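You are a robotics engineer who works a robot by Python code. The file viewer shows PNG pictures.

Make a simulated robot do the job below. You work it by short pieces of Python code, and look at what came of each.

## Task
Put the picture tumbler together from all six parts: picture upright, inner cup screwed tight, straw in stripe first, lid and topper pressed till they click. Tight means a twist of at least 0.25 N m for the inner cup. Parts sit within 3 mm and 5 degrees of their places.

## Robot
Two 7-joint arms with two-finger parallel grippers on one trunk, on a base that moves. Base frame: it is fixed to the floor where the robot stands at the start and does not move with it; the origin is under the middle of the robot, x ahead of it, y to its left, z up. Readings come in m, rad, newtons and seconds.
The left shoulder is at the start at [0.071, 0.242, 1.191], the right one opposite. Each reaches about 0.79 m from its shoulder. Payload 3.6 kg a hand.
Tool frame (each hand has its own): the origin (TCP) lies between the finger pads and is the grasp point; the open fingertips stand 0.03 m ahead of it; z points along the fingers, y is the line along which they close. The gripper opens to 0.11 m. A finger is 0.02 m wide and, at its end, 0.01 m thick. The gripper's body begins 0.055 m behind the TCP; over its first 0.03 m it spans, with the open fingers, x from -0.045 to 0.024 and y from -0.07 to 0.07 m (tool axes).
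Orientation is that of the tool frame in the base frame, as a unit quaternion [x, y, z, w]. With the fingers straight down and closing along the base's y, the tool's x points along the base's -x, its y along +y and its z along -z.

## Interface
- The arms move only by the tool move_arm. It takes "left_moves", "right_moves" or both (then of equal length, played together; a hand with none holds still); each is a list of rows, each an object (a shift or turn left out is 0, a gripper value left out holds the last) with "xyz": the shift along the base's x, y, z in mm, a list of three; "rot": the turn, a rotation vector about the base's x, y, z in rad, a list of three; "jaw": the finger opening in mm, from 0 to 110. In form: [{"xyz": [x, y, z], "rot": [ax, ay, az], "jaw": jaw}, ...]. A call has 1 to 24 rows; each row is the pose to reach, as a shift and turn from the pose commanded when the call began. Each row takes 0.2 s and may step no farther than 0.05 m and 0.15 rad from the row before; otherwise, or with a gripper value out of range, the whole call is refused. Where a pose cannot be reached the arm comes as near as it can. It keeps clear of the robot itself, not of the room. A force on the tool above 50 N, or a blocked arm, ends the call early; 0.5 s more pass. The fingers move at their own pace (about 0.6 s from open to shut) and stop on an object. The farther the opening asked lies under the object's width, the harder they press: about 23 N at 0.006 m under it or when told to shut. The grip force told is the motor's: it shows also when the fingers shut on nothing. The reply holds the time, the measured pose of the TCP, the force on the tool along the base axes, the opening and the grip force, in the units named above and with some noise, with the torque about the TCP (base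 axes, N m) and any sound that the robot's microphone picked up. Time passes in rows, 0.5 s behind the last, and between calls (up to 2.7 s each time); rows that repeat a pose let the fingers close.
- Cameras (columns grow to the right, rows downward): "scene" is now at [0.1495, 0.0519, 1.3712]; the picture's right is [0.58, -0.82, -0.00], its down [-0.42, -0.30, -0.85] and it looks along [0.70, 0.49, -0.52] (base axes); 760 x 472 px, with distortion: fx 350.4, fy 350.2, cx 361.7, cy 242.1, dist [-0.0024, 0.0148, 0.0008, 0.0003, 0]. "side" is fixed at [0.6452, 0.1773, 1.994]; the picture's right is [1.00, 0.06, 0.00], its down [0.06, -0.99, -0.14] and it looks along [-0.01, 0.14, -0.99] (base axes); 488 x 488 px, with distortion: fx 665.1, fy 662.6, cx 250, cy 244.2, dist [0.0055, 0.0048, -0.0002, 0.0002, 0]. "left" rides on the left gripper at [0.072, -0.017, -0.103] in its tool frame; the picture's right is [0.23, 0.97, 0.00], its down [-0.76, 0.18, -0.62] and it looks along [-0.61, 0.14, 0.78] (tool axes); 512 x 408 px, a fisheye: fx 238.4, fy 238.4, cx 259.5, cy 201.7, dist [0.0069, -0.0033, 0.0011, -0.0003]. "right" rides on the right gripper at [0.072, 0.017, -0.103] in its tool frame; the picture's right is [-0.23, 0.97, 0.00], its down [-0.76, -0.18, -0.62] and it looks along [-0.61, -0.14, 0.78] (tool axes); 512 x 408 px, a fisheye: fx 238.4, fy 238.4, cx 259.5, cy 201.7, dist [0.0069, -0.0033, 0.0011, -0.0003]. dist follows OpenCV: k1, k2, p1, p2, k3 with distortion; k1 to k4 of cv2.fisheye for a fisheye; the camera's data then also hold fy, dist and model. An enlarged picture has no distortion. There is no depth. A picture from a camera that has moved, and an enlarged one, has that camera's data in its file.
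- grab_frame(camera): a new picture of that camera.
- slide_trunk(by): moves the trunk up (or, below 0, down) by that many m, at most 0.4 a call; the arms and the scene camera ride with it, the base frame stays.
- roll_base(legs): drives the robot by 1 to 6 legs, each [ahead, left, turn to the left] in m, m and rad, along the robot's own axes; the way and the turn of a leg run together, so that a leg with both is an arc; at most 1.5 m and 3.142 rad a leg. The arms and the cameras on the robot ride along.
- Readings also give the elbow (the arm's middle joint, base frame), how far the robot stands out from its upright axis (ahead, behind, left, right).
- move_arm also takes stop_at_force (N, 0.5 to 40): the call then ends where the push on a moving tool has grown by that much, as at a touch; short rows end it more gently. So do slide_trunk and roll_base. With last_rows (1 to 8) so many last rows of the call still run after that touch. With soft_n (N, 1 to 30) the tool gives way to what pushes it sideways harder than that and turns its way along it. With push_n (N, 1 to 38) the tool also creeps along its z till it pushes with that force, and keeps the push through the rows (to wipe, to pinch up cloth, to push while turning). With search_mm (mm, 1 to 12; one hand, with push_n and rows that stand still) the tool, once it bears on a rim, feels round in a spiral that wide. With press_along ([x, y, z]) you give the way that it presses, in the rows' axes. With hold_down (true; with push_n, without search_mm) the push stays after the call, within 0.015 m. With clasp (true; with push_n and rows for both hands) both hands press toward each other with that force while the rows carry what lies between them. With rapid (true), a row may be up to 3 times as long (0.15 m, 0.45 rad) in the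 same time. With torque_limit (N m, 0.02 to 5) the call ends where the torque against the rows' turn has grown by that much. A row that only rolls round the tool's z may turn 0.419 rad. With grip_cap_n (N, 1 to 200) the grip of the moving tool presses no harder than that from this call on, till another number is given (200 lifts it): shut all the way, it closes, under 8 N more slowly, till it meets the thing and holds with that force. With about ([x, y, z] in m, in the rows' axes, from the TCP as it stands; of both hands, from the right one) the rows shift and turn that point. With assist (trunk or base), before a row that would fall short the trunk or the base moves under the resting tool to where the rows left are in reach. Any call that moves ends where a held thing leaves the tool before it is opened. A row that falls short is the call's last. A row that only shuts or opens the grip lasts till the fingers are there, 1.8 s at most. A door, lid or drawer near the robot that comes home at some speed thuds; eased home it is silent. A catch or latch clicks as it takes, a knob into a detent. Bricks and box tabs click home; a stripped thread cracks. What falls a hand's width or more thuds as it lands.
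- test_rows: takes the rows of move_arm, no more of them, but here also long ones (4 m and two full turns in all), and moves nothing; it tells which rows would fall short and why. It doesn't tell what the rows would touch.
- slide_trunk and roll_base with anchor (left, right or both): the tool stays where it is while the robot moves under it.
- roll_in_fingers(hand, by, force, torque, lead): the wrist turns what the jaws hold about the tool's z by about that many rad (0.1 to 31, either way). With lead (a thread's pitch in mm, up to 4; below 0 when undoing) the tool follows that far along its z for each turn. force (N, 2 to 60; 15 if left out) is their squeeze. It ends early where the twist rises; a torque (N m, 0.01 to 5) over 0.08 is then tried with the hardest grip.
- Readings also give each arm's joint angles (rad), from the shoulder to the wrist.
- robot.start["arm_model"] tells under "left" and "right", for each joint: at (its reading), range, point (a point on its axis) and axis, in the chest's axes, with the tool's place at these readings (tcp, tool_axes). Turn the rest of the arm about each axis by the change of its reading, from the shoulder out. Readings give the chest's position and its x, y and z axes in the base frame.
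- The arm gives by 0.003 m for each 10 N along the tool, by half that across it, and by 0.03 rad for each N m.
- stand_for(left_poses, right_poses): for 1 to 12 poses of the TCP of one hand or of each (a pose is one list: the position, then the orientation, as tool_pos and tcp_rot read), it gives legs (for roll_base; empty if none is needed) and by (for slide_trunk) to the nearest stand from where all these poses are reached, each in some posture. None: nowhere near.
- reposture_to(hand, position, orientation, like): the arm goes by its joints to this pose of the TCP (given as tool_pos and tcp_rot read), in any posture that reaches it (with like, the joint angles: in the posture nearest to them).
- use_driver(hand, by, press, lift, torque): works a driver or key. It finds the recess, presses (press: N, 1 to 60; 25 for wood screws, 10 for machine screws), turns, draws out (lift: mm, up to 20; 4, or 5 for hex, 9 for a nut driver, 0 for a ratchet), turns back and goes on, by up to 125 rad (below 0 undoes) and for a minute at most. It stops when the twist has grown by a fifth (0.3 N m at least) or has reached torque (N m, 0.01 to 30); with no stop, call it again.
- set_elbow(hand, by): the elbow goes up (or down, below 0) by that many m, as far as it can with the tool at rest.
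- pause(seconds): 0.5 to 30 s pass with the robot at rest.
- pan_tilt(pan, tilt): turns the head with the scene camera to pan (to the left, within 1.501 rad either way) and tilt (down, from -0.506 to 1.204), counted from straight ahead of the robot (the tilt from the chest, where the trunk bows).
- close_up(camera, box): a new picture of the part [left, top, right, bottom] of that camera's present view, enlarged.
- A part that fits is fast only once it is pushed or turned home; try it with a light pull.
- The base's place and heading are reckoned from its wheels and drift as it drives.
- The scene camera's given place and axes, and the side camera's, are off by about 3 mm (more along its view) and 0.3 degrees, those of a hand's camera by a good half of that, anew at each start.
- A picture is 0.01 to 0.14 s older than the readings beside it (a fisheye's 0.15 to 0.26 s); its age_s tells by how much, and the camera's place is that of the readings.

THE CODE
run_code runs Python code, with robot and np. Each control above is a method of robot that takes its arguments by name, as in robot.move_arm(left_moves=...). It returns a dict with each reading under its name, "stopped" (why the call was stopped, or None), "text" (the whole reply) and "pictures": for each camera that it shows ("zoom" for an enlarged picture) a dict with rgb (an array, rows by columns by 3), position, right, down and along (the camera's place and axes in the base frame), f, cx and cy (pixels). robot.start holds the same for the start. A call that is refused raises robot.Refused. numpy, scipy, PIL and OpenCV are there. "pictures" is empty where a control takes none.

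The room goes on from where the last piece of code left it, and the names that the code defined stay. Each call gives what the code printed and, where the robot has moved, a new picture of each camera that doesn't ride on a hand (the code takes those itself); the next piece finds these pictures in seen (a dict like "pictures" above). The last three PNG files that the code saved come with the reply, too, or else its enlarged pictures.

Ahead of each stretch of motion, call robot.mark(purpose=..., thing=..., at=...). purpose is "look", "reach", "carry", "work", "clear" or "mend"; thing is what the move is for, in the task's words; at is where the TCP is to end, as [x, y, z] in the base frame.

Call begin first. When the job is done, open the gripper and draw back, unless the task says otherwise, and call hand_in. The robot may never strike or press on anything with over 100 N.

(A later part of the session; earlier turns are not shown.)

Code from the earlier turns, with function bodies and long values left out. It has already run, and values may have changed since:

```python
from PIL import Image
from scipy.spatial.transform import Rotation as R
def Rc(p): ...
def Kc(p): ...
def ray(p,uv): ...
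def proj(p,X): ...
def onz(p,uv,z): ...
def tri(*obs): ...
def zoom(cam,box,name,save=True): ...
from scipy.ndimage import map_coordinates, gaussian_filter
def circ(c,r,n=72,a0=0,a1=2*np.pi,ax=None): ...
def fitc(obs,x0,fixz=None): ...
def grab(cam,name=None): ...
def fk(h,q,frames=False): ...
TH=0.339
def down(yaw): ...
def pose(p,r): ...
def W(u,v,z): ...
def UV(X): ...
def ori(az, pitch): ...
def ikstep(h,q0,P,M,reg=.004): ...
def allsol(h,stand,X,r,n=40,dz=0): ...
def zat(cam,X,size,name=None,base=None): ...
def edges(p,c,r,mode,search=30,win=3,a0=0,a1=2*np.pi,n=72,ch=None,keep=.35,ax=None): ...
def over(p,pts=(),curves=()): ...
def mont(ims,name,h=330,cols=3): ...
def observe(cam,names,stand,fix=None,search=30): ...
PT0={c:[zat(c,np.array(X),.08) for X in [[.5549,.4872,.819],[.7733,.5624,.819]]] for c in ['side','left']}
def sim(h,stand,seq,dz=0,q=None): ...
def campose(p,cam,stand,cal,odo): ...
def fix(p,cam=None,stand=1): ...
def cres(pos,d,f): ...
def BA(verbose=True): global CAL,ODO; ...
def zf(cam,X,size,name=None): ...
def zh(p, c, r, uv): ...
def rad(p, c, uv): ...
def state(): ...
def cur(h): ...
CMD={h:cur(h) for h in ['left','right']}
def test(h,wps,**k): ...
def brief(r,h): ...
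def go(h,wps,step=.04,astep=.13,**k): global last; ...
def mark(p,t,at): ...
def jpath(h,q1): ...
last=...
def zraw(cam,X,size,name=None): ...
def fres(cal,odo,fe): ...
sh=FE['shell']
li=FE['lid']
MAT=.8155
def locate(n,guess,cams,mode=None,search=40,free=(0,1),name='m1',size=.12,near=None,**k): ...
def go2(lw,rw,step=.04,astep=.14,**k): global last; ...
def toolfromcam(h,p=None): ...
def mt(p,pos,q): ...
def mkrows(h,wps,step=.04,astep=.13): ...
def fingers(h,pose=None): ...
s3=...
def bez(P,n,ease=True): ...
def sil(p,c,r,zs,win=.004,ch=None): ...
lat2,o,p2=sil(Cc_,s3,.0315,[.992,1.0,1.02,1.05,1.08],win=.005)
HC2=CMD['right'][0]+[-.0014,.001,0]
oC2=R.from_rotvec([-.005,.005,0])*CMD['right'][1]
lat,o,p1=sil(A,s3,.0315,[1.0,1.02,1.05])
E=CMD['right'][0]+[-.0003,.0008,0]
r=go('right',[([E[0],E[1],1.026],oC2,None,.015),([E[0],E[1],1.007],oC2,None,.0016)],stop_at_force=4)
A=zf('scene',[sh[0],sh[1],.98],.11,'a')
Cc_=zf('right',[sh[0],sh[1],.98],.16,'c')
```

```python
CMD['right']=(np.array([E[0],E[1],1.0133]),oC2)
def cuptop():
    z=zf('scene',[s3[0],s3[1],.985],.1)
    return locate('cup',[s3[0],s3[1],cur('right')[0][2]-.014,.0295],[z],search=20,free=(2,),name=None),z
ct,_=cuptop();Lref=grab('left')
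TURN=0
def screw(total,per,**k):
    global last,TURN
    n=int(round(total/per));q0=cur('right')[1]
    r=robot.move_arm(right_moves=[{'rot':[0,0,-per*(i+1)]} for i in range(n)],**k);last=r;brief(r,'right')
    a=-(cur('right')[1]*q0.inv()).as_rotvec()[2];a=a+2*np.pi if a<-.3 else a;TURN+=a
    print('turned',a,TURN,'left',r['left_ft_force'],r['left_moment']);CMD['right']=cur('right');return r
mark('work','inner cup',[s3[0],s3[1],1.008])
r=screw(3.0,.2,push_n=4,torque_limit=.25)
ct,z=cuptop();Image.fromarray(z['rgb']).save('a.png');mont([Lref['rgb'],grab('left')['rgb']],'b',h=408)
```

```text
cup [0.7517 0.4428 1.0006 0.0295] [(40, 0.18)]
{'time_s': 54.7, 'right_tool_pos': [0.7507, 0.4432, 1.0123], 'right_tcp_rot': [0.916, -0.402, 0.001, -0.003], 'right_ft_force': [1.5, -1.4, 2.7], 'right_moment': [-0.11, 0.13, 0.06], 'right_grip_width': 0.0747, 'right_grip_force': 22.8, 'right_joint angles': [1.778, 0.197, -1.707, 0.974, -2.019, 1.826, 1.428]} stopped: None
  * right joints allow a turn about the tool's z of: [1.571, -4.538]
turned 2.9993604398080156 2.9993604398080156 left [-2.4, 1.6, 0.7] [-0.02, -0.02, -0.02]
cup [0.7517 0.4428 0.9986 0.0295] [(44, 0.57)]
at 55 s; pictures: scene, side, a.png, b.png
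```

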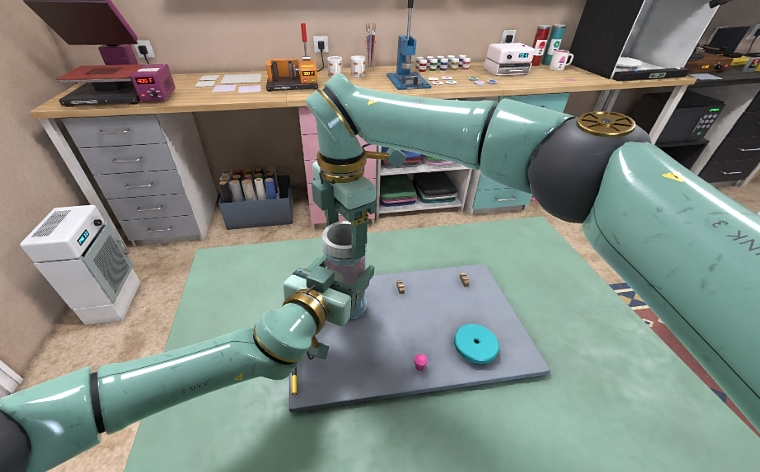

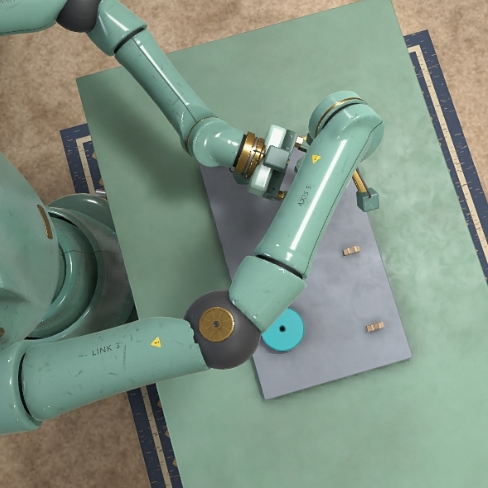

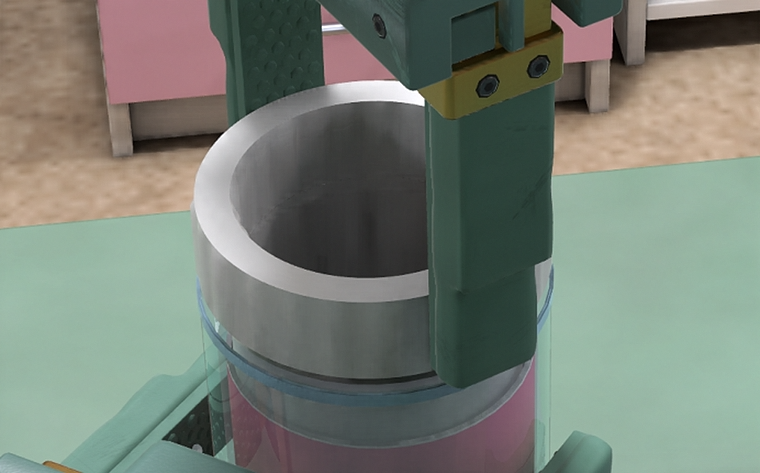

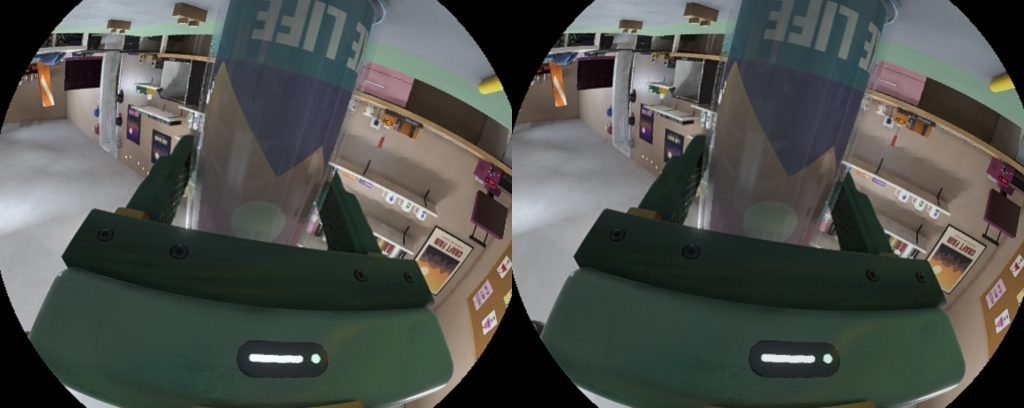

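```python
r=screw(1.5,.125,push_n=4,torque_limit=.25)
ct,z=cuptop();Image.fromarray(z['rgb']).save('a.png')
```

```text
{'time_s': 57.6, 'right_tool_pos': [0.7497, 0.4429, 1.0102], 'right_tcp_rot': [-0.398, 0.918, -0.001, 0.001], 'right_ft_force': [-0.8, -0.6, 0.9], 'right_moment': [-0.06, 0.05, 0.01], 'right_grip_width': 0.0747, 'right_grip_force': 23.1, 'right_joint angles': [1.716, 0.197, -1.574, 0.967, -2.185, 1.923, 2.876]} stopped: None
  * right joints allow a turn about the tool's z of: [0.349, -5.934]
turned 1.496295309589328 4.4956557493973435 left [1.0, 0.5, -0.7] [0.01, 0.09, -0.05]
cup [0.7517 0.4428 0.9985 0.0295] [(53, 0.36)]
at 58 s; pictures: scene, side, a.png
```

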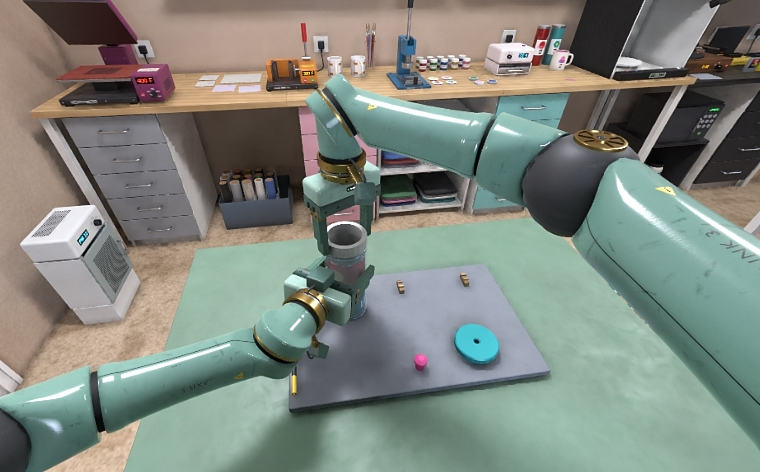

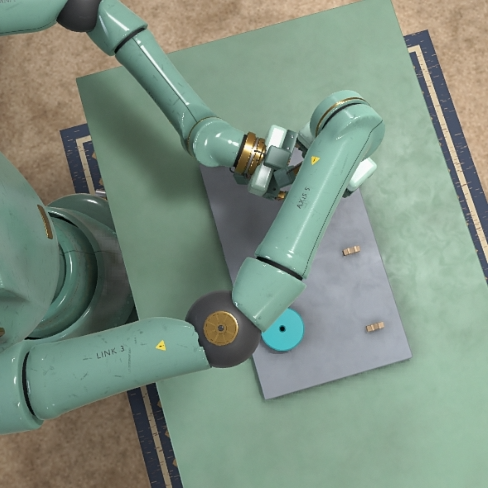

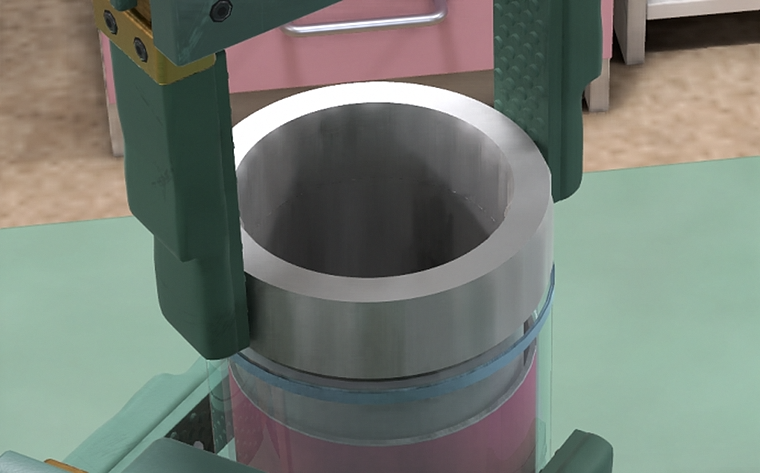

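```python
z=zf('scene',[s3[0],s3[1],.978],.06,'a')
zr=zf('right',[s3[0],s3[1],.985],.11,'b')
z2=zf('scene',[s3[0],s3[1],.985],.1)
t=locate('cup',[s3[0],s3[1],.9985,.0295],[z2],search=20,free=(0,1,2),name=None)
t=locate('cup',[s3[0],s3[1],.9985,.0295],[z2],search=20,free=(0,1),name=None)
u=locate('shell',s3,[z2],near=1.7,search=8,name='m1')
t3=locate('cupo',[s3[0],s3[1],cur('right')[0][2]-.0125,.0372],['right'],mode='down',search=20,win=5,free=(0,1,2),name=None);tpos,trot=toolfromcam('right');print(trot.inv().apply(t3[:3]-tpos)*1e3)
```

```text
cup [0.7497 0.4433 0.9998 0.0295] [(53, 0.01)]
cup [0.7513 0.4437 0.9985 0.0295] [(53, 0.08)]
shell [0.7536 0.4447 0.9749 0.0379] [(44, 0.21)]
cupo [0.7517 0.4441 0.9992 0.0372] [(55, 0.02)]
[-0.5182 -0.0818 12.9633]
at 58 s; pictures: a.png, b.png, m1.png
```

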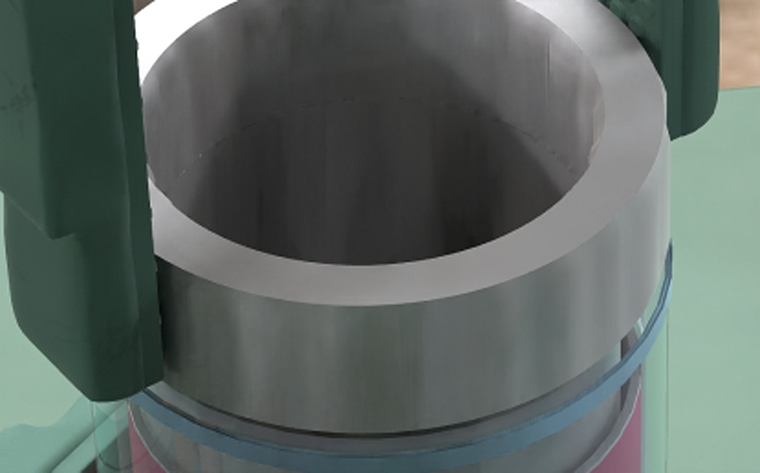

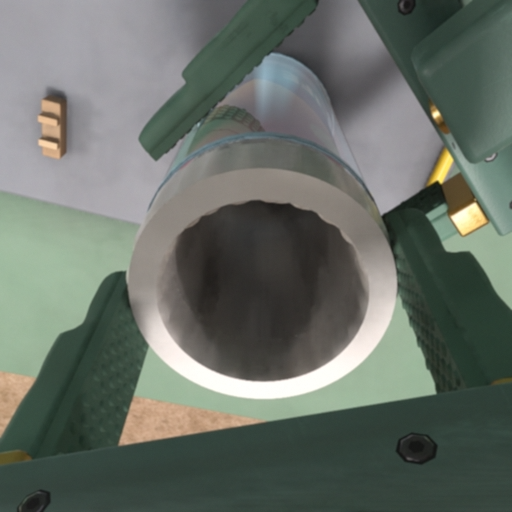

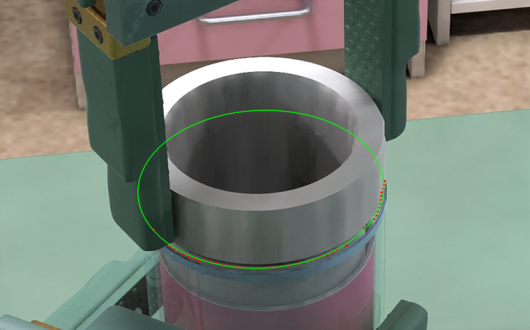

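```python
def rewind(a,n=None):
    global last
    n=n or int(np.ceil(a/.4))
    rows=[{'jaw':84}]+[{'rot':[0,0,a*(i+1)/n],'jaw':84} for i in range(n)]+[{'rot':[0,0,a],'jaw':67}]
    r=robot.move_arm(right_moves=rows);last=r;brief(r,'right');CMD['right']=cur('right');print('left',r['left_ft_force'],r['left_moment'])
mark('work','inner cup',[s3[0],s3[1],1.008])
rewind(4.4)
z=zf('scene',[s3[0],s3[1],.978],.06,'a')
r=screw(1.5,.15,push_n=5,torque_limit=.25)
z=zf('scene',[s3[0],s3[1],.978],.06,'b')
```

```text
{'time_s': 61.4, 'right_tool_pos': [0.7515, 0.4435, 1.0105], 'right_tcp_rot': [0.511, 0.859, -0.001, -0.001], 'right_ft_force': [-0.1, 0.6, 0.9], 'right_moment': [0.01, -0.12, 0.06], 'right_grip_width': 0.0742, 'right_grip_force': 22.8, 'right_joint angles': [1.866, 0.168, -1.909, 0.953, -1.772, 1.703, -1.449]} stopped: None
  * right joints allow a turn about the tool's z of: [4.538, -1.571]
left [0.2, -0.4, -0.1] [-0.04, 0.09, -0.07]
{'time_s': 63.9, 'right_tool_pos': [0.7514, 0.4432, 1.0107], 'right_tcp_rot': [0.959, 0.284, 0.001, -0.003], 'right_ft_force': [1.2, 1.0, 4.7], 'right_moment': [-0.2, -0.23, 0.06], 'right_grip_width': 0.0742, 'right_grip_force': 22.9, 'right_joint angles': [1.836, 0.183, -1.841, 0.962, -1.85, 1.733, 0.044]} stopped: None
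  * right joints allow a turn about the tool's z of: [2.967, -2.967]
turned 1.4924777325165721 5.988133481913915 left [-1.5, 0.0, 0.5] [0.05, 0.1, -0.01]
at 64 s; pictures: scene, side, a.png, b.png
```

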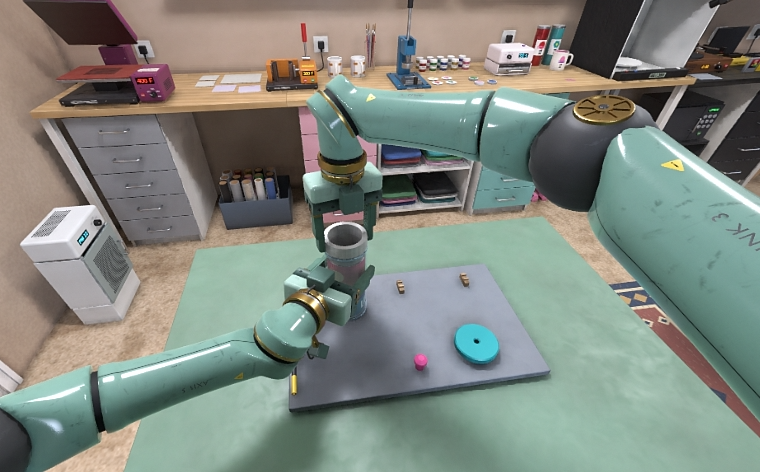

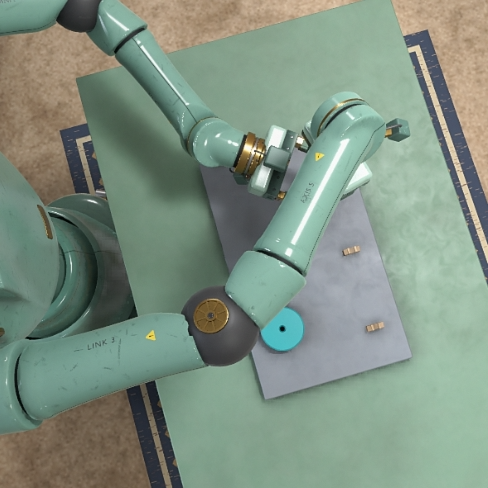

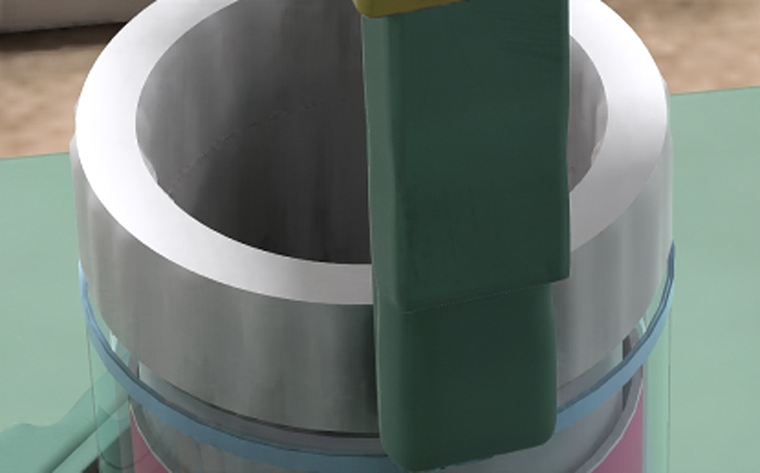

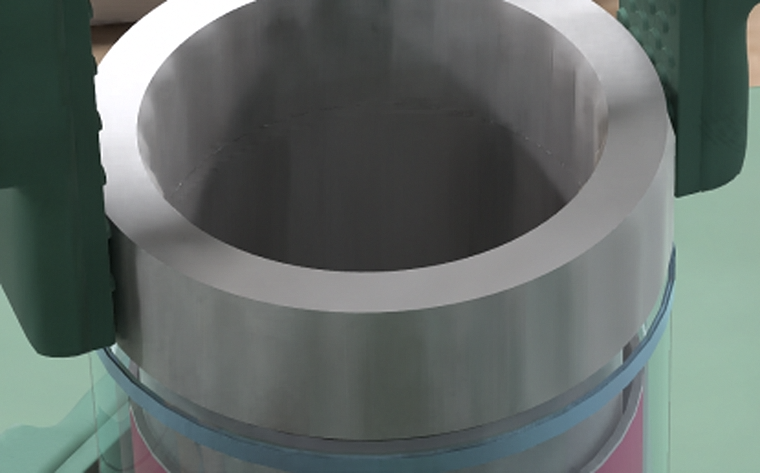

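```python
zprev=z
r=screw(2.85,.15,push_n=5,torque_limit=.25)
z=zf('scene',[s3[0],s3[1],.978],.06,'b')
```

```text
{'time_s': 68.2, 'right_tool_pos': [0.7495, 0.443, 1.008], 'right_tcp_rot': [-0.417, 0.909, -0.002, 0.0], 'right_ft_force': [-0.7, -2.7, 4.0], 'right_moment': [-0.01, 0.06, 0.03], 'right_grip_width': 0.0742, 'right_grip_force': 22.9, 'right_joint angles': [1.745, 0.194, -1.648, 0.962, -2.094, 1.869, 2.857]} stopped: None
  * right joints allow a turn about the tool's z of: [0.175, -5.934]
turned 2.8572089076049707 8.845342389518887 left [0.3, 2.6, 0.8] [-0.15, -0.04, -0.01]
at 68 s; pictures: scene, side, b.png
```

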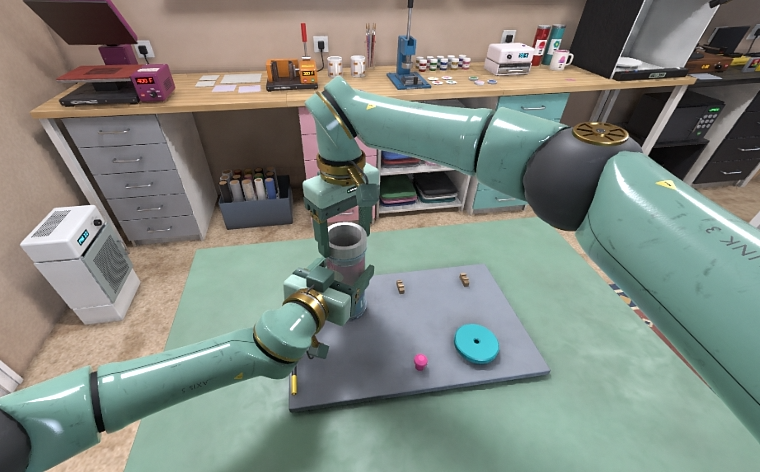

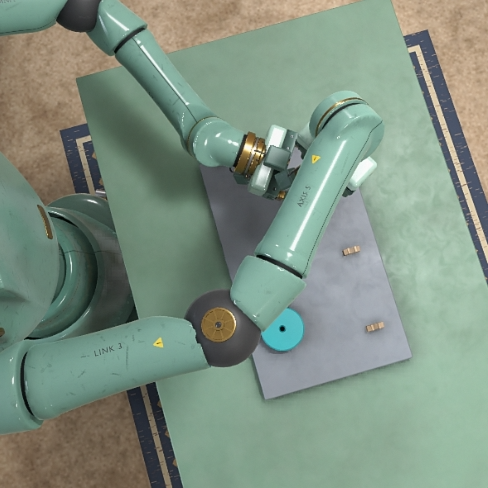

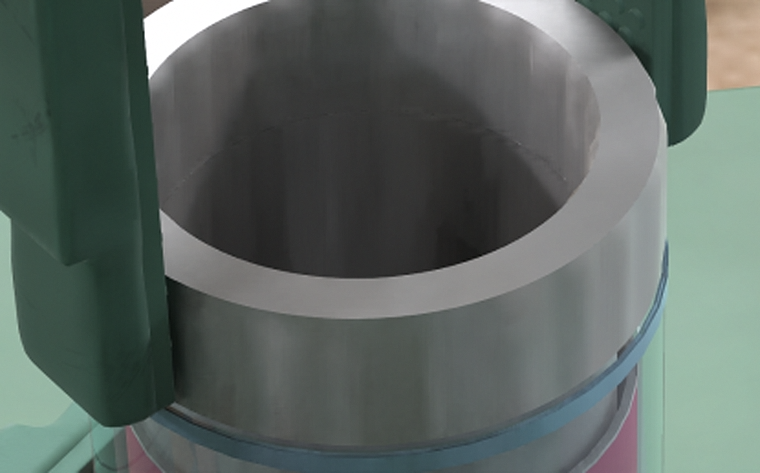

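```python
rewind(3.6)
r=screw(3.36,.14,push_n=4,torque_limit=.30)
z=zf('scene',[s3[0],s3[1],.978],.06,'b');mont([Lref['rgb'],grab('left')['rgb']],'a',h=408)
```

```text
{'time_s': 72.2, 'right_tool_pos': [0.7499, 0.4429, 1.0061], 'right_tcp_rot': [0.79, 0.613, 0.001, -0.003], 'right_ft_force': [0.1, -0.1, 0.2], 'right_moment': [-0.03, -0.02, 0.05], 'right_grip_width': 0.0748, 'right_grip_force': 18.1, 'right_joint angles': [1.855, 0.171, -1.897, 0.956, -1.784, 1.698, -0.695]} stopped: None
  * right joints allow a turn about the tool's z of: [3.665, -2.269]
left [-0.4, 1.2, -0.3] [-0.03, -0.01, -0.07]
{'time_s': 73.6, 'right_tool_pos': [0.7502, 0.4425, 1.0058], 'right_tcp_rot': [0.9, 0.436, -0.001, -0.005], 'right_ft_force': [-0.3, 1.1, 1.8], 'right_moment': [0.01, -0.05, -0.37], 'right_grip_width': 0.0747, 'right_grip_force': 23.0, 'right_joint angles': [1.847, 0.176, -1.88, 0.958, -1.803, 1.705, -0.279]} stopped: stopped in row 4 (right hand): the torque grew by the amount asked; the commanded pose is now the measured one
  * right joints allow a turn about the tool's z of: [3.316, -2.618]
  * stopped in row 4 (right hand): the torque grew by the amount asked; the commanded pose is now the measured one
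turned 0.4175309076625466 9.262873297181434 left [-0.8, -1.4, -0.1] [0.09, 0.08, 0.4]
at 74 s; pictures: scene, side, b.png, a.png
```

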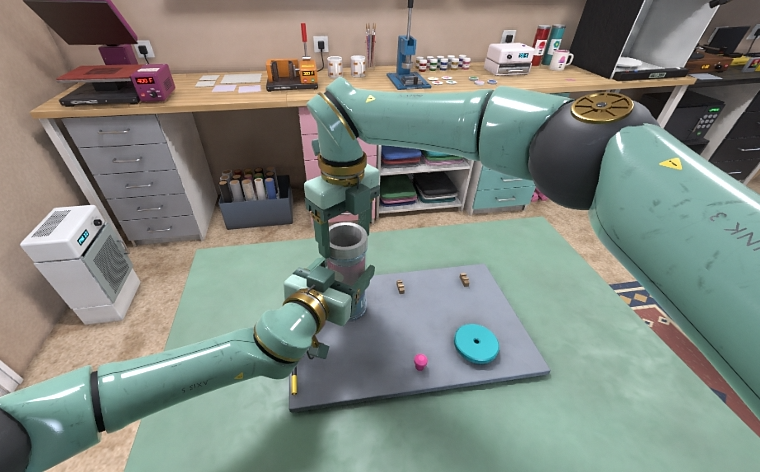

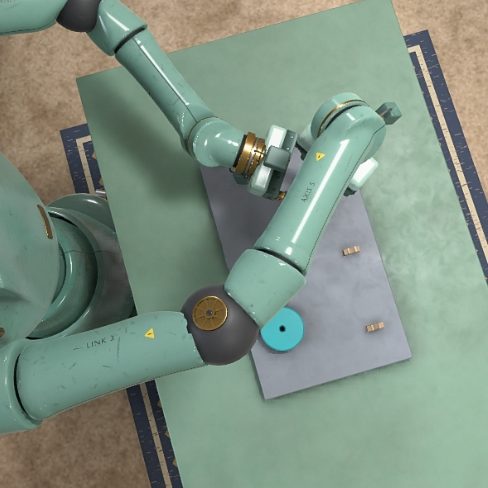

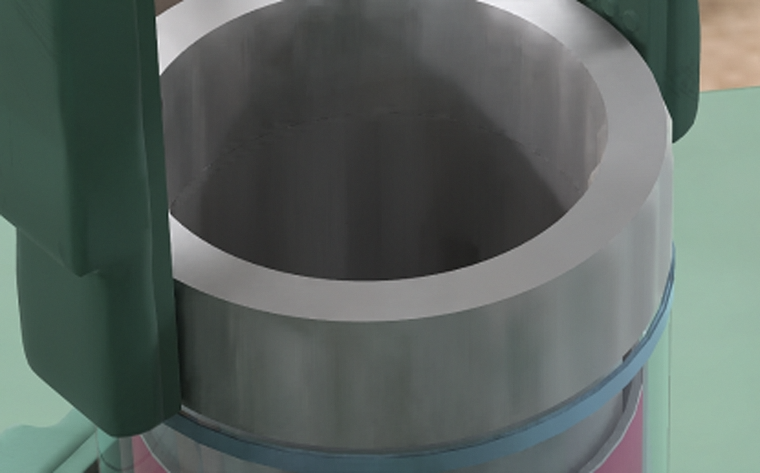

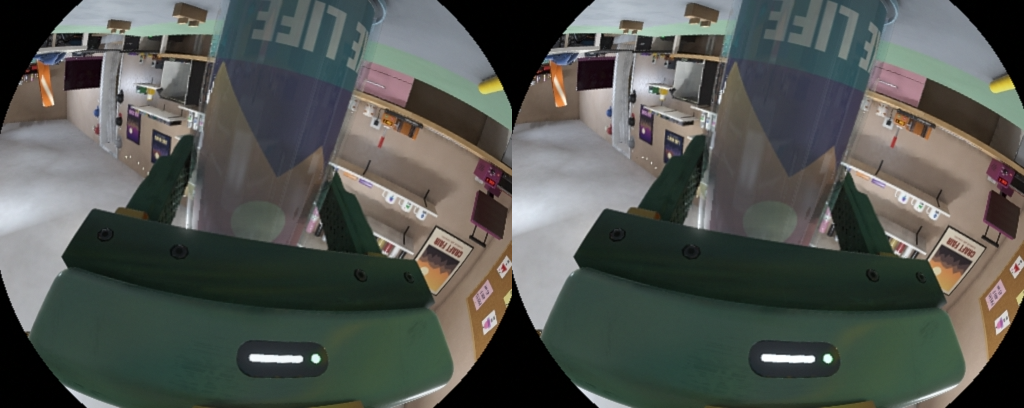

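```python
r=screw(.05,.025)
```

```text
{'time_s': 74.3, 'right_tool_pos': [0.75, 0.4433, 1.0067], 'right_tcp_rot': [0.905, 0.425, 0.002, -0.004], 'right_ft_force': [0.8, 0.6, -0.6], 'right_moment': [-0.05, 0.09, 0.36], 'right_grip_width': 0.0747, 'right_grip_force': 23.6, 'right_joint angles': [1.848, 0.182, -1.878, 0.969, -1.806, 1.702, -0.25]} stopped: None
  * right joints allow a turn about the tool's z of: [3.316, -2.793]
turned 0.02419114526405848 9.287064442445493 left [0.3, -1.4, 0.4] [-0.01, -0.13, -0.28]
at 74 s; pictures: scene, side
```

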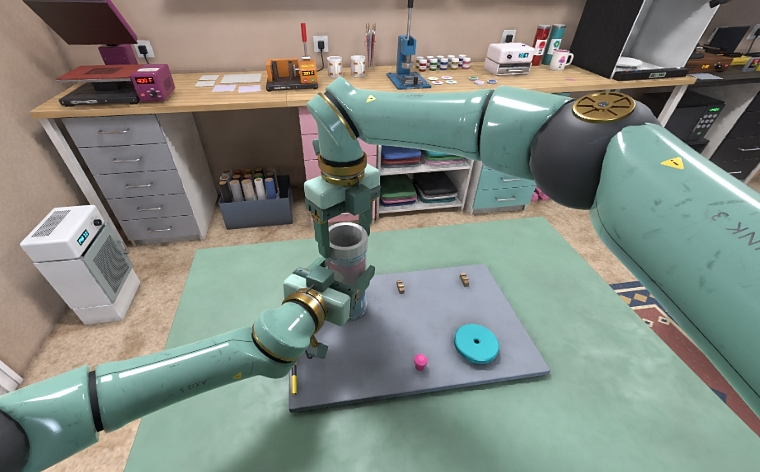

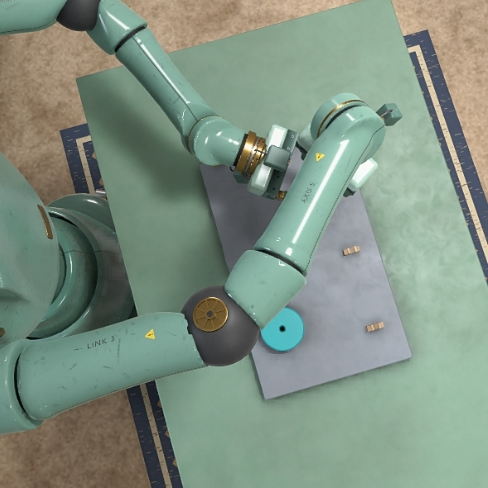

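```python
r=screw(.012,.012)
```

```text
{'time_s': 74.5, 'right_tool_pos': [0.75, 0.4432, 1.0067], 'right_tcp_rot': [0.905, 0.425, 0.002, -0.004], 'right_ft_force': [0.5, -0.5, 0.8], 'right_moment': [0.03, 0.07, 0.39], 'right_grip_width': 0.0747, 'right_grip_force': 22.7, 'right_joint angles': [1.847, 0.182, -1.878, 0.969, -1.806, 1.702, -0.246]} stopped: None
  * right joints allow a turn about the tool's z of: [3.316, -2.793]
turned -0.0 9.287064442445493 left [-0.8, 0.4, -0.5] [-0.07, -0.06, -0.42]
at 75 s; pictures: scene, side
```

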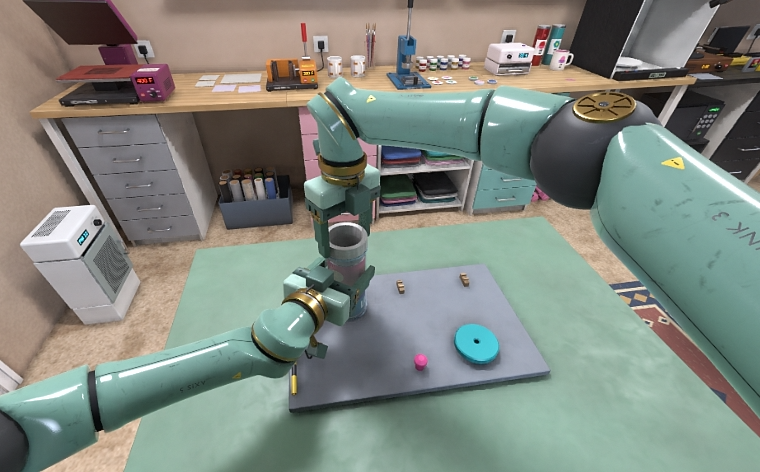

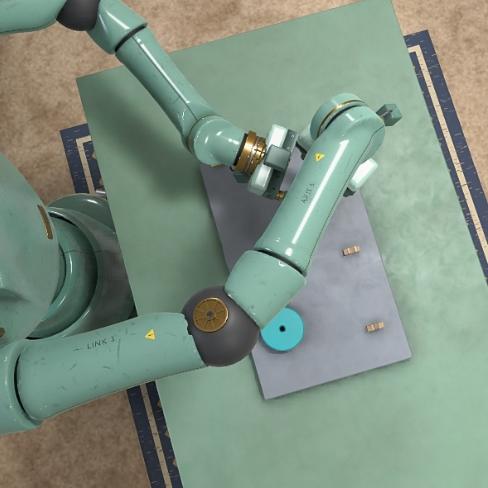

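```python
CMD['right']=cur('right');P0,Q0=CMD['right']
yaw=np.degrees((Q0*R.from_quat([0,1,0,0]).inv()).as_rotvec()[2]-TH)%360;print(yaw)
CMD['right']=(P0,R.from_rotvec([0,0,-.012])*ori(yaw,90))
mark('clear','inner cup',P0+[0,0,.035])
r=go('right',[(P0,None,90),(P0+[0,0,.002],None,90),(P0+[0,0,.035],None,92)])
P1=CMD['right'][0];HLid=np.array([li[0],li[1],.878]);n=13
B=bez([P1,P1+[0,-.08,.04],HLid+[0,0,.16],HLid],n)
mark('reach','lid',[li[0],li[1],.853])
r=go('right',[(B[i],ori(yaw+(130-yaw)*min(1,(i+1)/(n-2)),90),92) for i in range(n)],.048,.145)
l2=locate('lid',li,['right'],search=20,free=(0,1,2),size=.11);tpos,trot=toolfromcam('right');print(trot.inv().apply(l2[:3]-tpos)*1e3,(l2[:3]-tpos)*1e3,(li[:3]-cur('right')[0])*1e3)
ct=locate('cup',[s3[0],s3[1],.996,.0295],['scene','side'],search=20,free=(0,1,2),name='m2')
```

```text
210.88852073253
{'time_s': 76.0, 'right_tool_pos': [0.7503, 0.4427, 1.0406], 'right_tcp_rot': [0.909, 0.416, -0.003, -0.005], 'right_ft_force': [0.0, -0.1, -0.9], 'right_moment': [-0.01, 0.01, -0.03], 'right_grip_width': 0.0929, 'right_grip_force': 0.0, 'right_joint angles': [1.908, 0.176, -1.878, 0.951, -1.787, 1.77, -0.274]} stopped: None
  * right joints allow a turn about the tool's z of: [3.316, -2.793]
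  off mm [ 0.3 -0.5 -1.1] rot [ 0.0066  0.0096 -0.0077]
{'time_s': 79.1, 'right_tool_pos': [0.7008, 0.1995, 0.8764], 'right_tcp_rot': [0.964, -0.268, 0.001, -0.003], 'right_ft_force': [-0.1, 0.0, 0.2], 'right_moment': [0.0, -0.02, -0.02], 'right_grip_width': 0.0929, 'right_grip_force': 0.2, 'right_joint angles': [1.621, 0.972, -1.876, 1.792, -2.117, 1.438, 1.386]} stopped: None
  * right joints allow a turn about the tool's z of: [1.745, -4.538]
  off mm [ 1.9  0.5 -1.6] rot [ 0.0053 -0.0035 -0.0087]
lid [0.699  0.2009 0.8368 0.036 ] [(42, 0.08)]
[-0.9395  1.7175 41.403 ] [ -1.5671  -0.8759 -41.4104] [ -1.861   -0.4843 -41.844 ]
cup [0.7515 0.4432 0.9961 0.0295] [(72, 0.05), (60, 0.06)]
at 79 s; pictures: scene, side, m1.png, m2.png
```

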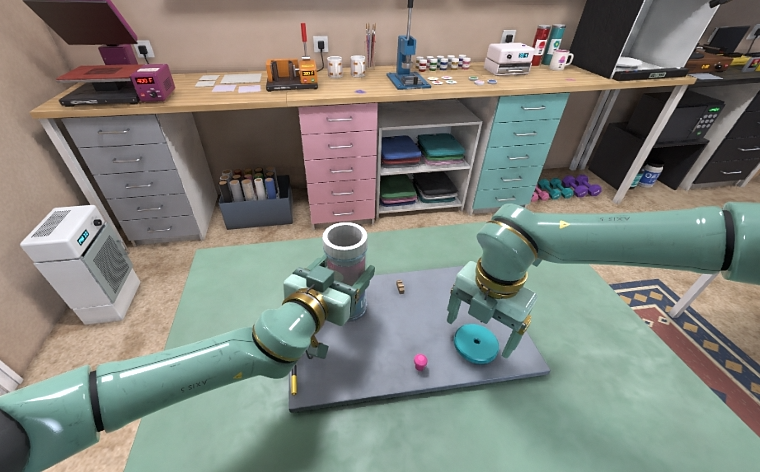

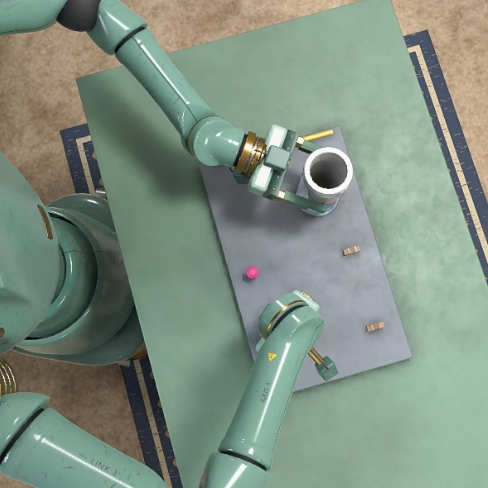

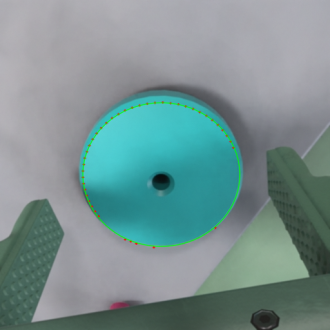

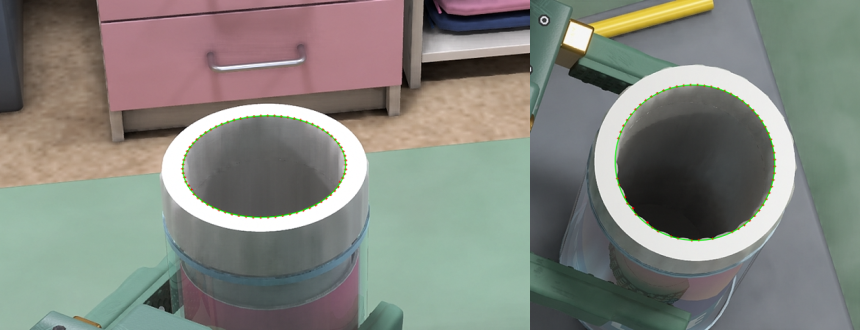

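```python
GL=CMD['right'][0]+[-.0017,-.0007,-.0235];oD=R.from_rotvec([-.005,.0035,0])*CMD['right'][1]
r=go('right',[(GL,oD,85,.012)])
r=go('right',[(GL,oD,68),(GL,oD,68)])
gl=cur('right')
if .072<r['right_grip_width']<.079:
    HLd=GL+[ct[0]-li[0],ct[1]-li[1],ct[2]-MAT+.006];n=15
    mark('carry','lid',HLd-[0,0,.01])
    B=bez([GL,GL+[0,0,.17],HLd+[-.01,-.11,.05],HLd],n)
    for b in B[7:]: print(round(np.linalg.norm(b[:2]-ct[:2]),3),round(b[2]-GL[2]+MAT,3),end=' | ')
    r=go('right',[(b,oD) for b in B],.048)
    l3=locate('lid',[ct[0],ct[1],ct[2]+.025,li[3]],['scene'],search=25,free=(0,1,2),size=.11)
    l2=locate('lid',l3,['right'],search=20,free=(0,1,2),size=.13,name='m2');tpos,trot=toolfromcam('right');print(trot.inv().apply(l2[:3]-tpos)*1e3)
    A=zf('scene',[ct[0],ct[1],1.005],.085,'a')
```

```text
{'time_s': 80.1, 'right_tool_pos': [0.6983, 0.1987, 0.8549], 'right_tcp_rot': [0.964, -0.267, 0.002, -0.002], 'right_ft_force': [0.8, 0.4, -0.9], 'right_moment': [0.05, -0.02, 0.0], 'right_grip_width': 0.0851, 'right_grip_force': 0.1, 'right_joint angles': [1.569, 0.96, -1.878, 1.772, -2.136, 1.389, 1.408]} stopped: None
  * right joints allow a turn about the tool's z of: [2.094, -4.538]
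  off mm [1.1 0.4 0.4] rot [ 0.0078 -0.0084 -0.0067]
{'time_s': 81.8, 'right_tool_pos': [0.6985, 0.1993, 0.8546], 'right_tcp_rot': [0.964, -0.267, 0.001, 0.002], 'right_ft_force': [0.1, 0.7, 0.2], 'right_moment': [0.02, 0.01, 0.0], 'right_grip_width': 0.0749, 'right_grip_force': 22.5, 'right_joint angles': [1.571, 0.953, -1.88, 1.765, -2.136, 1.398, 1.407]} stopped: None
  * right_mean force: [-0.13, 0.04, -0.04]
  * right joints allow a turn about the tool's z of: [2.094, -4.538]
  off mm [1.3 1.  0.1] rot [ 0.0006 -0.0044 -0.0067]
0.166 0.992 | 0.136 1.007 | 0.106 1.015 | 0.077 1.018 | 0.051 1.017 | 0.029 1.012 | 0.012 1.007 | 0.002 1.002 | {'time_s': 85.3, 'right_tool_pos': [0.749, 0.4408, 1.0403], 'right_tcp_rot': [0.964, -0.267, 0.0, 0.0], 'right_ft_force': [-0.7, -0.6, 0.4], 'right_moment': [0.06, 0.0, 0.0], 'right_grip_width': 0.0749, 'right_grip_force': 22.7, 'right_joint angles': [1.857, 0.194, -1.768, 0.972, -1.934, 1.841, 1.122]} stopped: None
  * right joints allow a turn about the tool's z of: [1.92, -4.189]
  off mm [-0.8 -1.7 -0.8] rot [ 0.005  -0.0035 -0.0067]
lid [0.7529 0.4426 1.0183 0.036 ] [(35, 0.05)]
lid [0.75   0.4432 1.0214 0.036 ] [(44, 0.05)]
[ 0.2789 -0.0034 19.5747]
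at 85 s; pictures: scene, side, m1.png, m2.png, a.png
```

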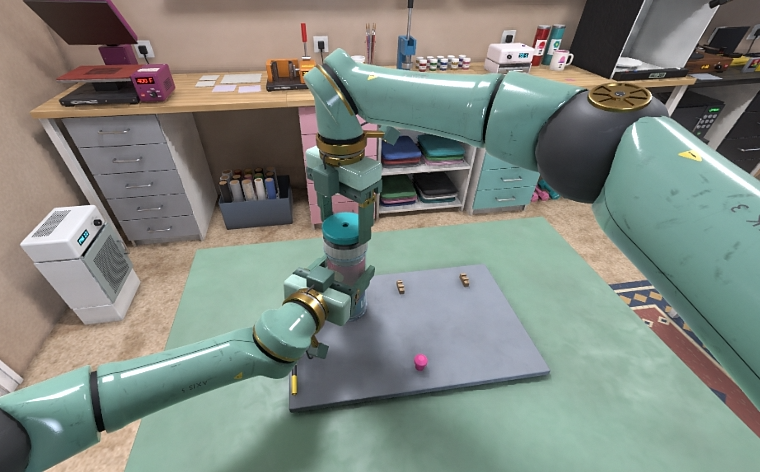

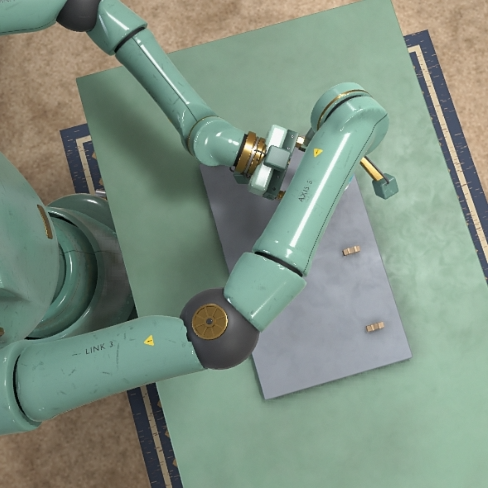

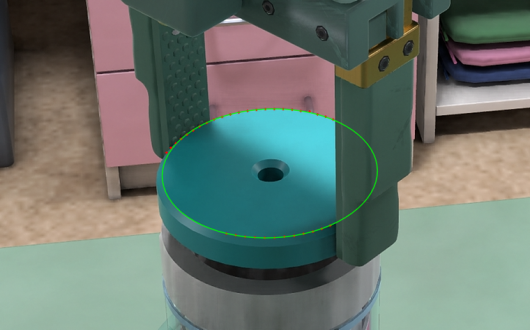

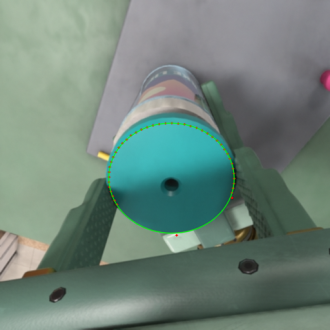

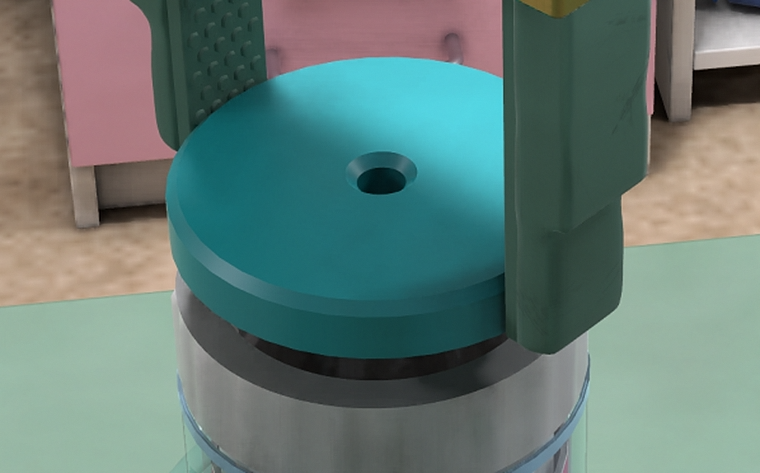

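```python
HL2=CMD['right'][0]+[.0016,.0015,0]
r=go('right',[(HL2+[0,0,-.003],oD)])
l3=locate('lid',[ct[0],ct[1],cur('right')[0][2]-.0198,li[3]],['scene'],search=25,free=(0,1),size=.11,name=None);e=ct[:2]-l3[:2];print(e*1e3,(ct[:2]-cur('right')[0][:2])*1e3)
if np.linalg.norm(e)<.003:
    HL2[:2]+=.6*e
    r=go('right',[([HL2[0],HL2[1],1.027],oD,None,.001)],stop_at_force=3)
    print(r['left_ft_force'])
    l3=locate('lid',[ct[0],ct[1],cur('right')[0][2]-.0198,li[3]],['scene'],search=25,free=(0,1),size=.11,name=None)
    A=zf('scene',[ct[0],ct[1],1.0],.085,'a')
```

```text
{'time_s': 86.5, 'right_tool_pos': [0.7499, 0.445, 1.038], 'right_tcp_rot': [0.964, -0.267, 0.0, 0.0], 'right_ft_force': [0.2, 0.9, -0.7], 'right_moment': [0.0, 0.0, 0.01], 'right_grip_width': 0.0749, 'right_grip_force': 22.7, 'right_joint angles': [1.852, 0.178, -1.77, 0.944, -1.932, 1.84, 1.11]} stopped: None
  * right joints allow a turn about the tool's z of: [1.92, -4.189]
  off mm [-1.5  1.  -0.1] rot [ 0.005  -0.0035 -0.0067]
lid [0.7522 0.4445 1.0182 0.036 ] [(36, 0.12)]
[-0.6825 -1.2419] [ 1.597 -1.763]
{'time_s': 89.0, 'right_tool_pos': [0.7513, 0.4432, 1.0313], 'right_tcp_rot': [0.964, -0.267, 0.0, 0.0], 'right_ft_force': [0.0, 0.1, -1.2], 'right_moment': [0.01, -0.01, -0.02], 'right_grip_width': 0.0749, 'right_grip_force': 23.1, 'right_joint angles': [1.84, 0.18, -1.77, 0.944, -1.936, 1.827, 1.117]} stopped: stopped in row 10 (right hand): the force on the tool changed by as much as was asked; the commanded pose now lies on the row's line, as far along as the tool got
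  * right joints allow a turn about the tool's z of: [1.92, -4.189]
  * stopped in row 10 (right hand): the force on the tool changed by as much as was asked; the commanded pose now lies on the row's line, as far along as the tool got
  off mm [ 0.3 -0.1  4.3] rot [ 0.005  -0.0035 -0.0067]
[0.4, 0.1, 0.5]
lid [0.7532 0.4446 1.0115 0.036 ] [(37, 0.11)]
at 89 s; pictures: scene, side, a.png
```

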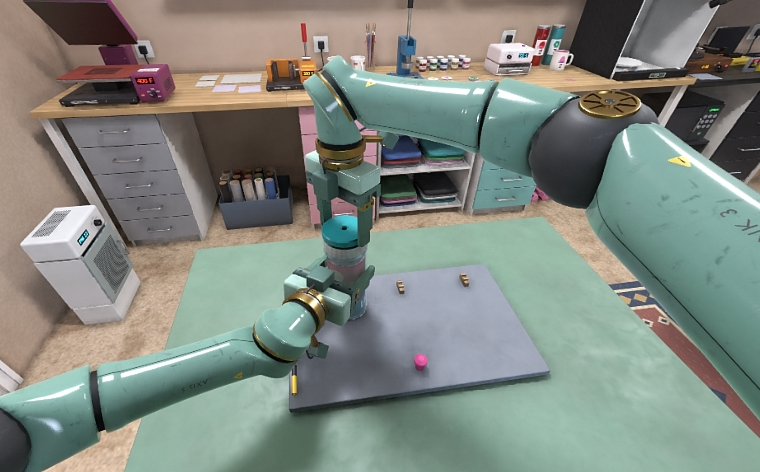

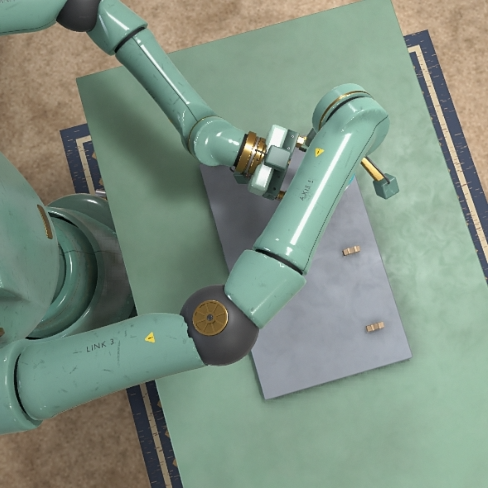

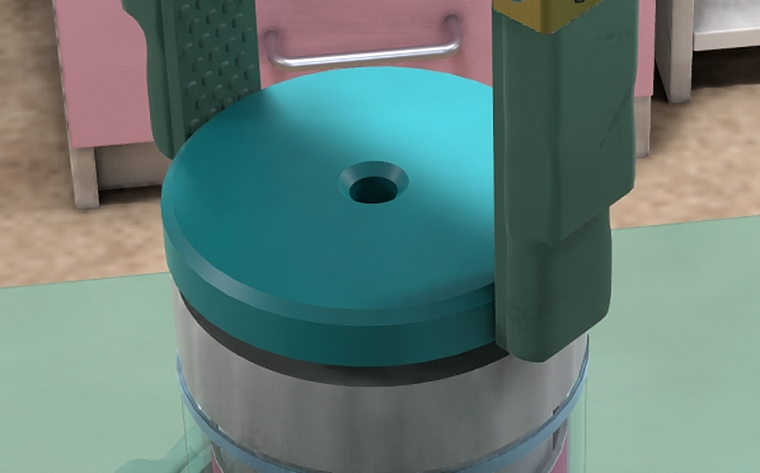

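```python
za=fix(PT0['side'][0]);zb=fix(PT0['side'][1])
zc=zf('side',[.556,.486,.8195],.06);zd=zf('scene',[.565,.489,.8195],.07)
mont([za['rgb'],zb['rgb']],'m1',h=488);mont([zc['rgb'],zd['rgb']],'m2',h=488)
def ymask(p):
    im=p['rgb'].astype(float);return gaussian_filter((im[...,0]+im[...,1])/2-im[...,2],.7)
pp=[]
for z in (za,zb,zc):
    im=z['rgb'].astype(int);m=(ymask(z)>45)&(im[...,0]>im[...,1]-10);v,u=np.nonzero(m);X=UV(onz(z,np.c_[u,v],.8195));pp.append(X)
    lo,hi=np.percentile(X[:,0],[.2,99.8]);s=X[(X[:,0]>lo+.003)&(X[:,0]<hi-.003)]
    print(lo,hi,s.mean(0),np.percentile(s[:,1],[.5,99.5]))
```

```text
0.6872556300005082 0.7175321480459681 [0.7024 0.2758 0.8195] [0.2285 0.2804]
0.876309433019805 0.9184748839475312 [0.8972 0.2737 0.8195] [0.2695 0.2779]
0.6871846220224753 0.6932900645229402 [0.6902 0.2725 0.8195] [0.2723 0.2728]
at 89 s; pictures: m1.png, m2.png
```

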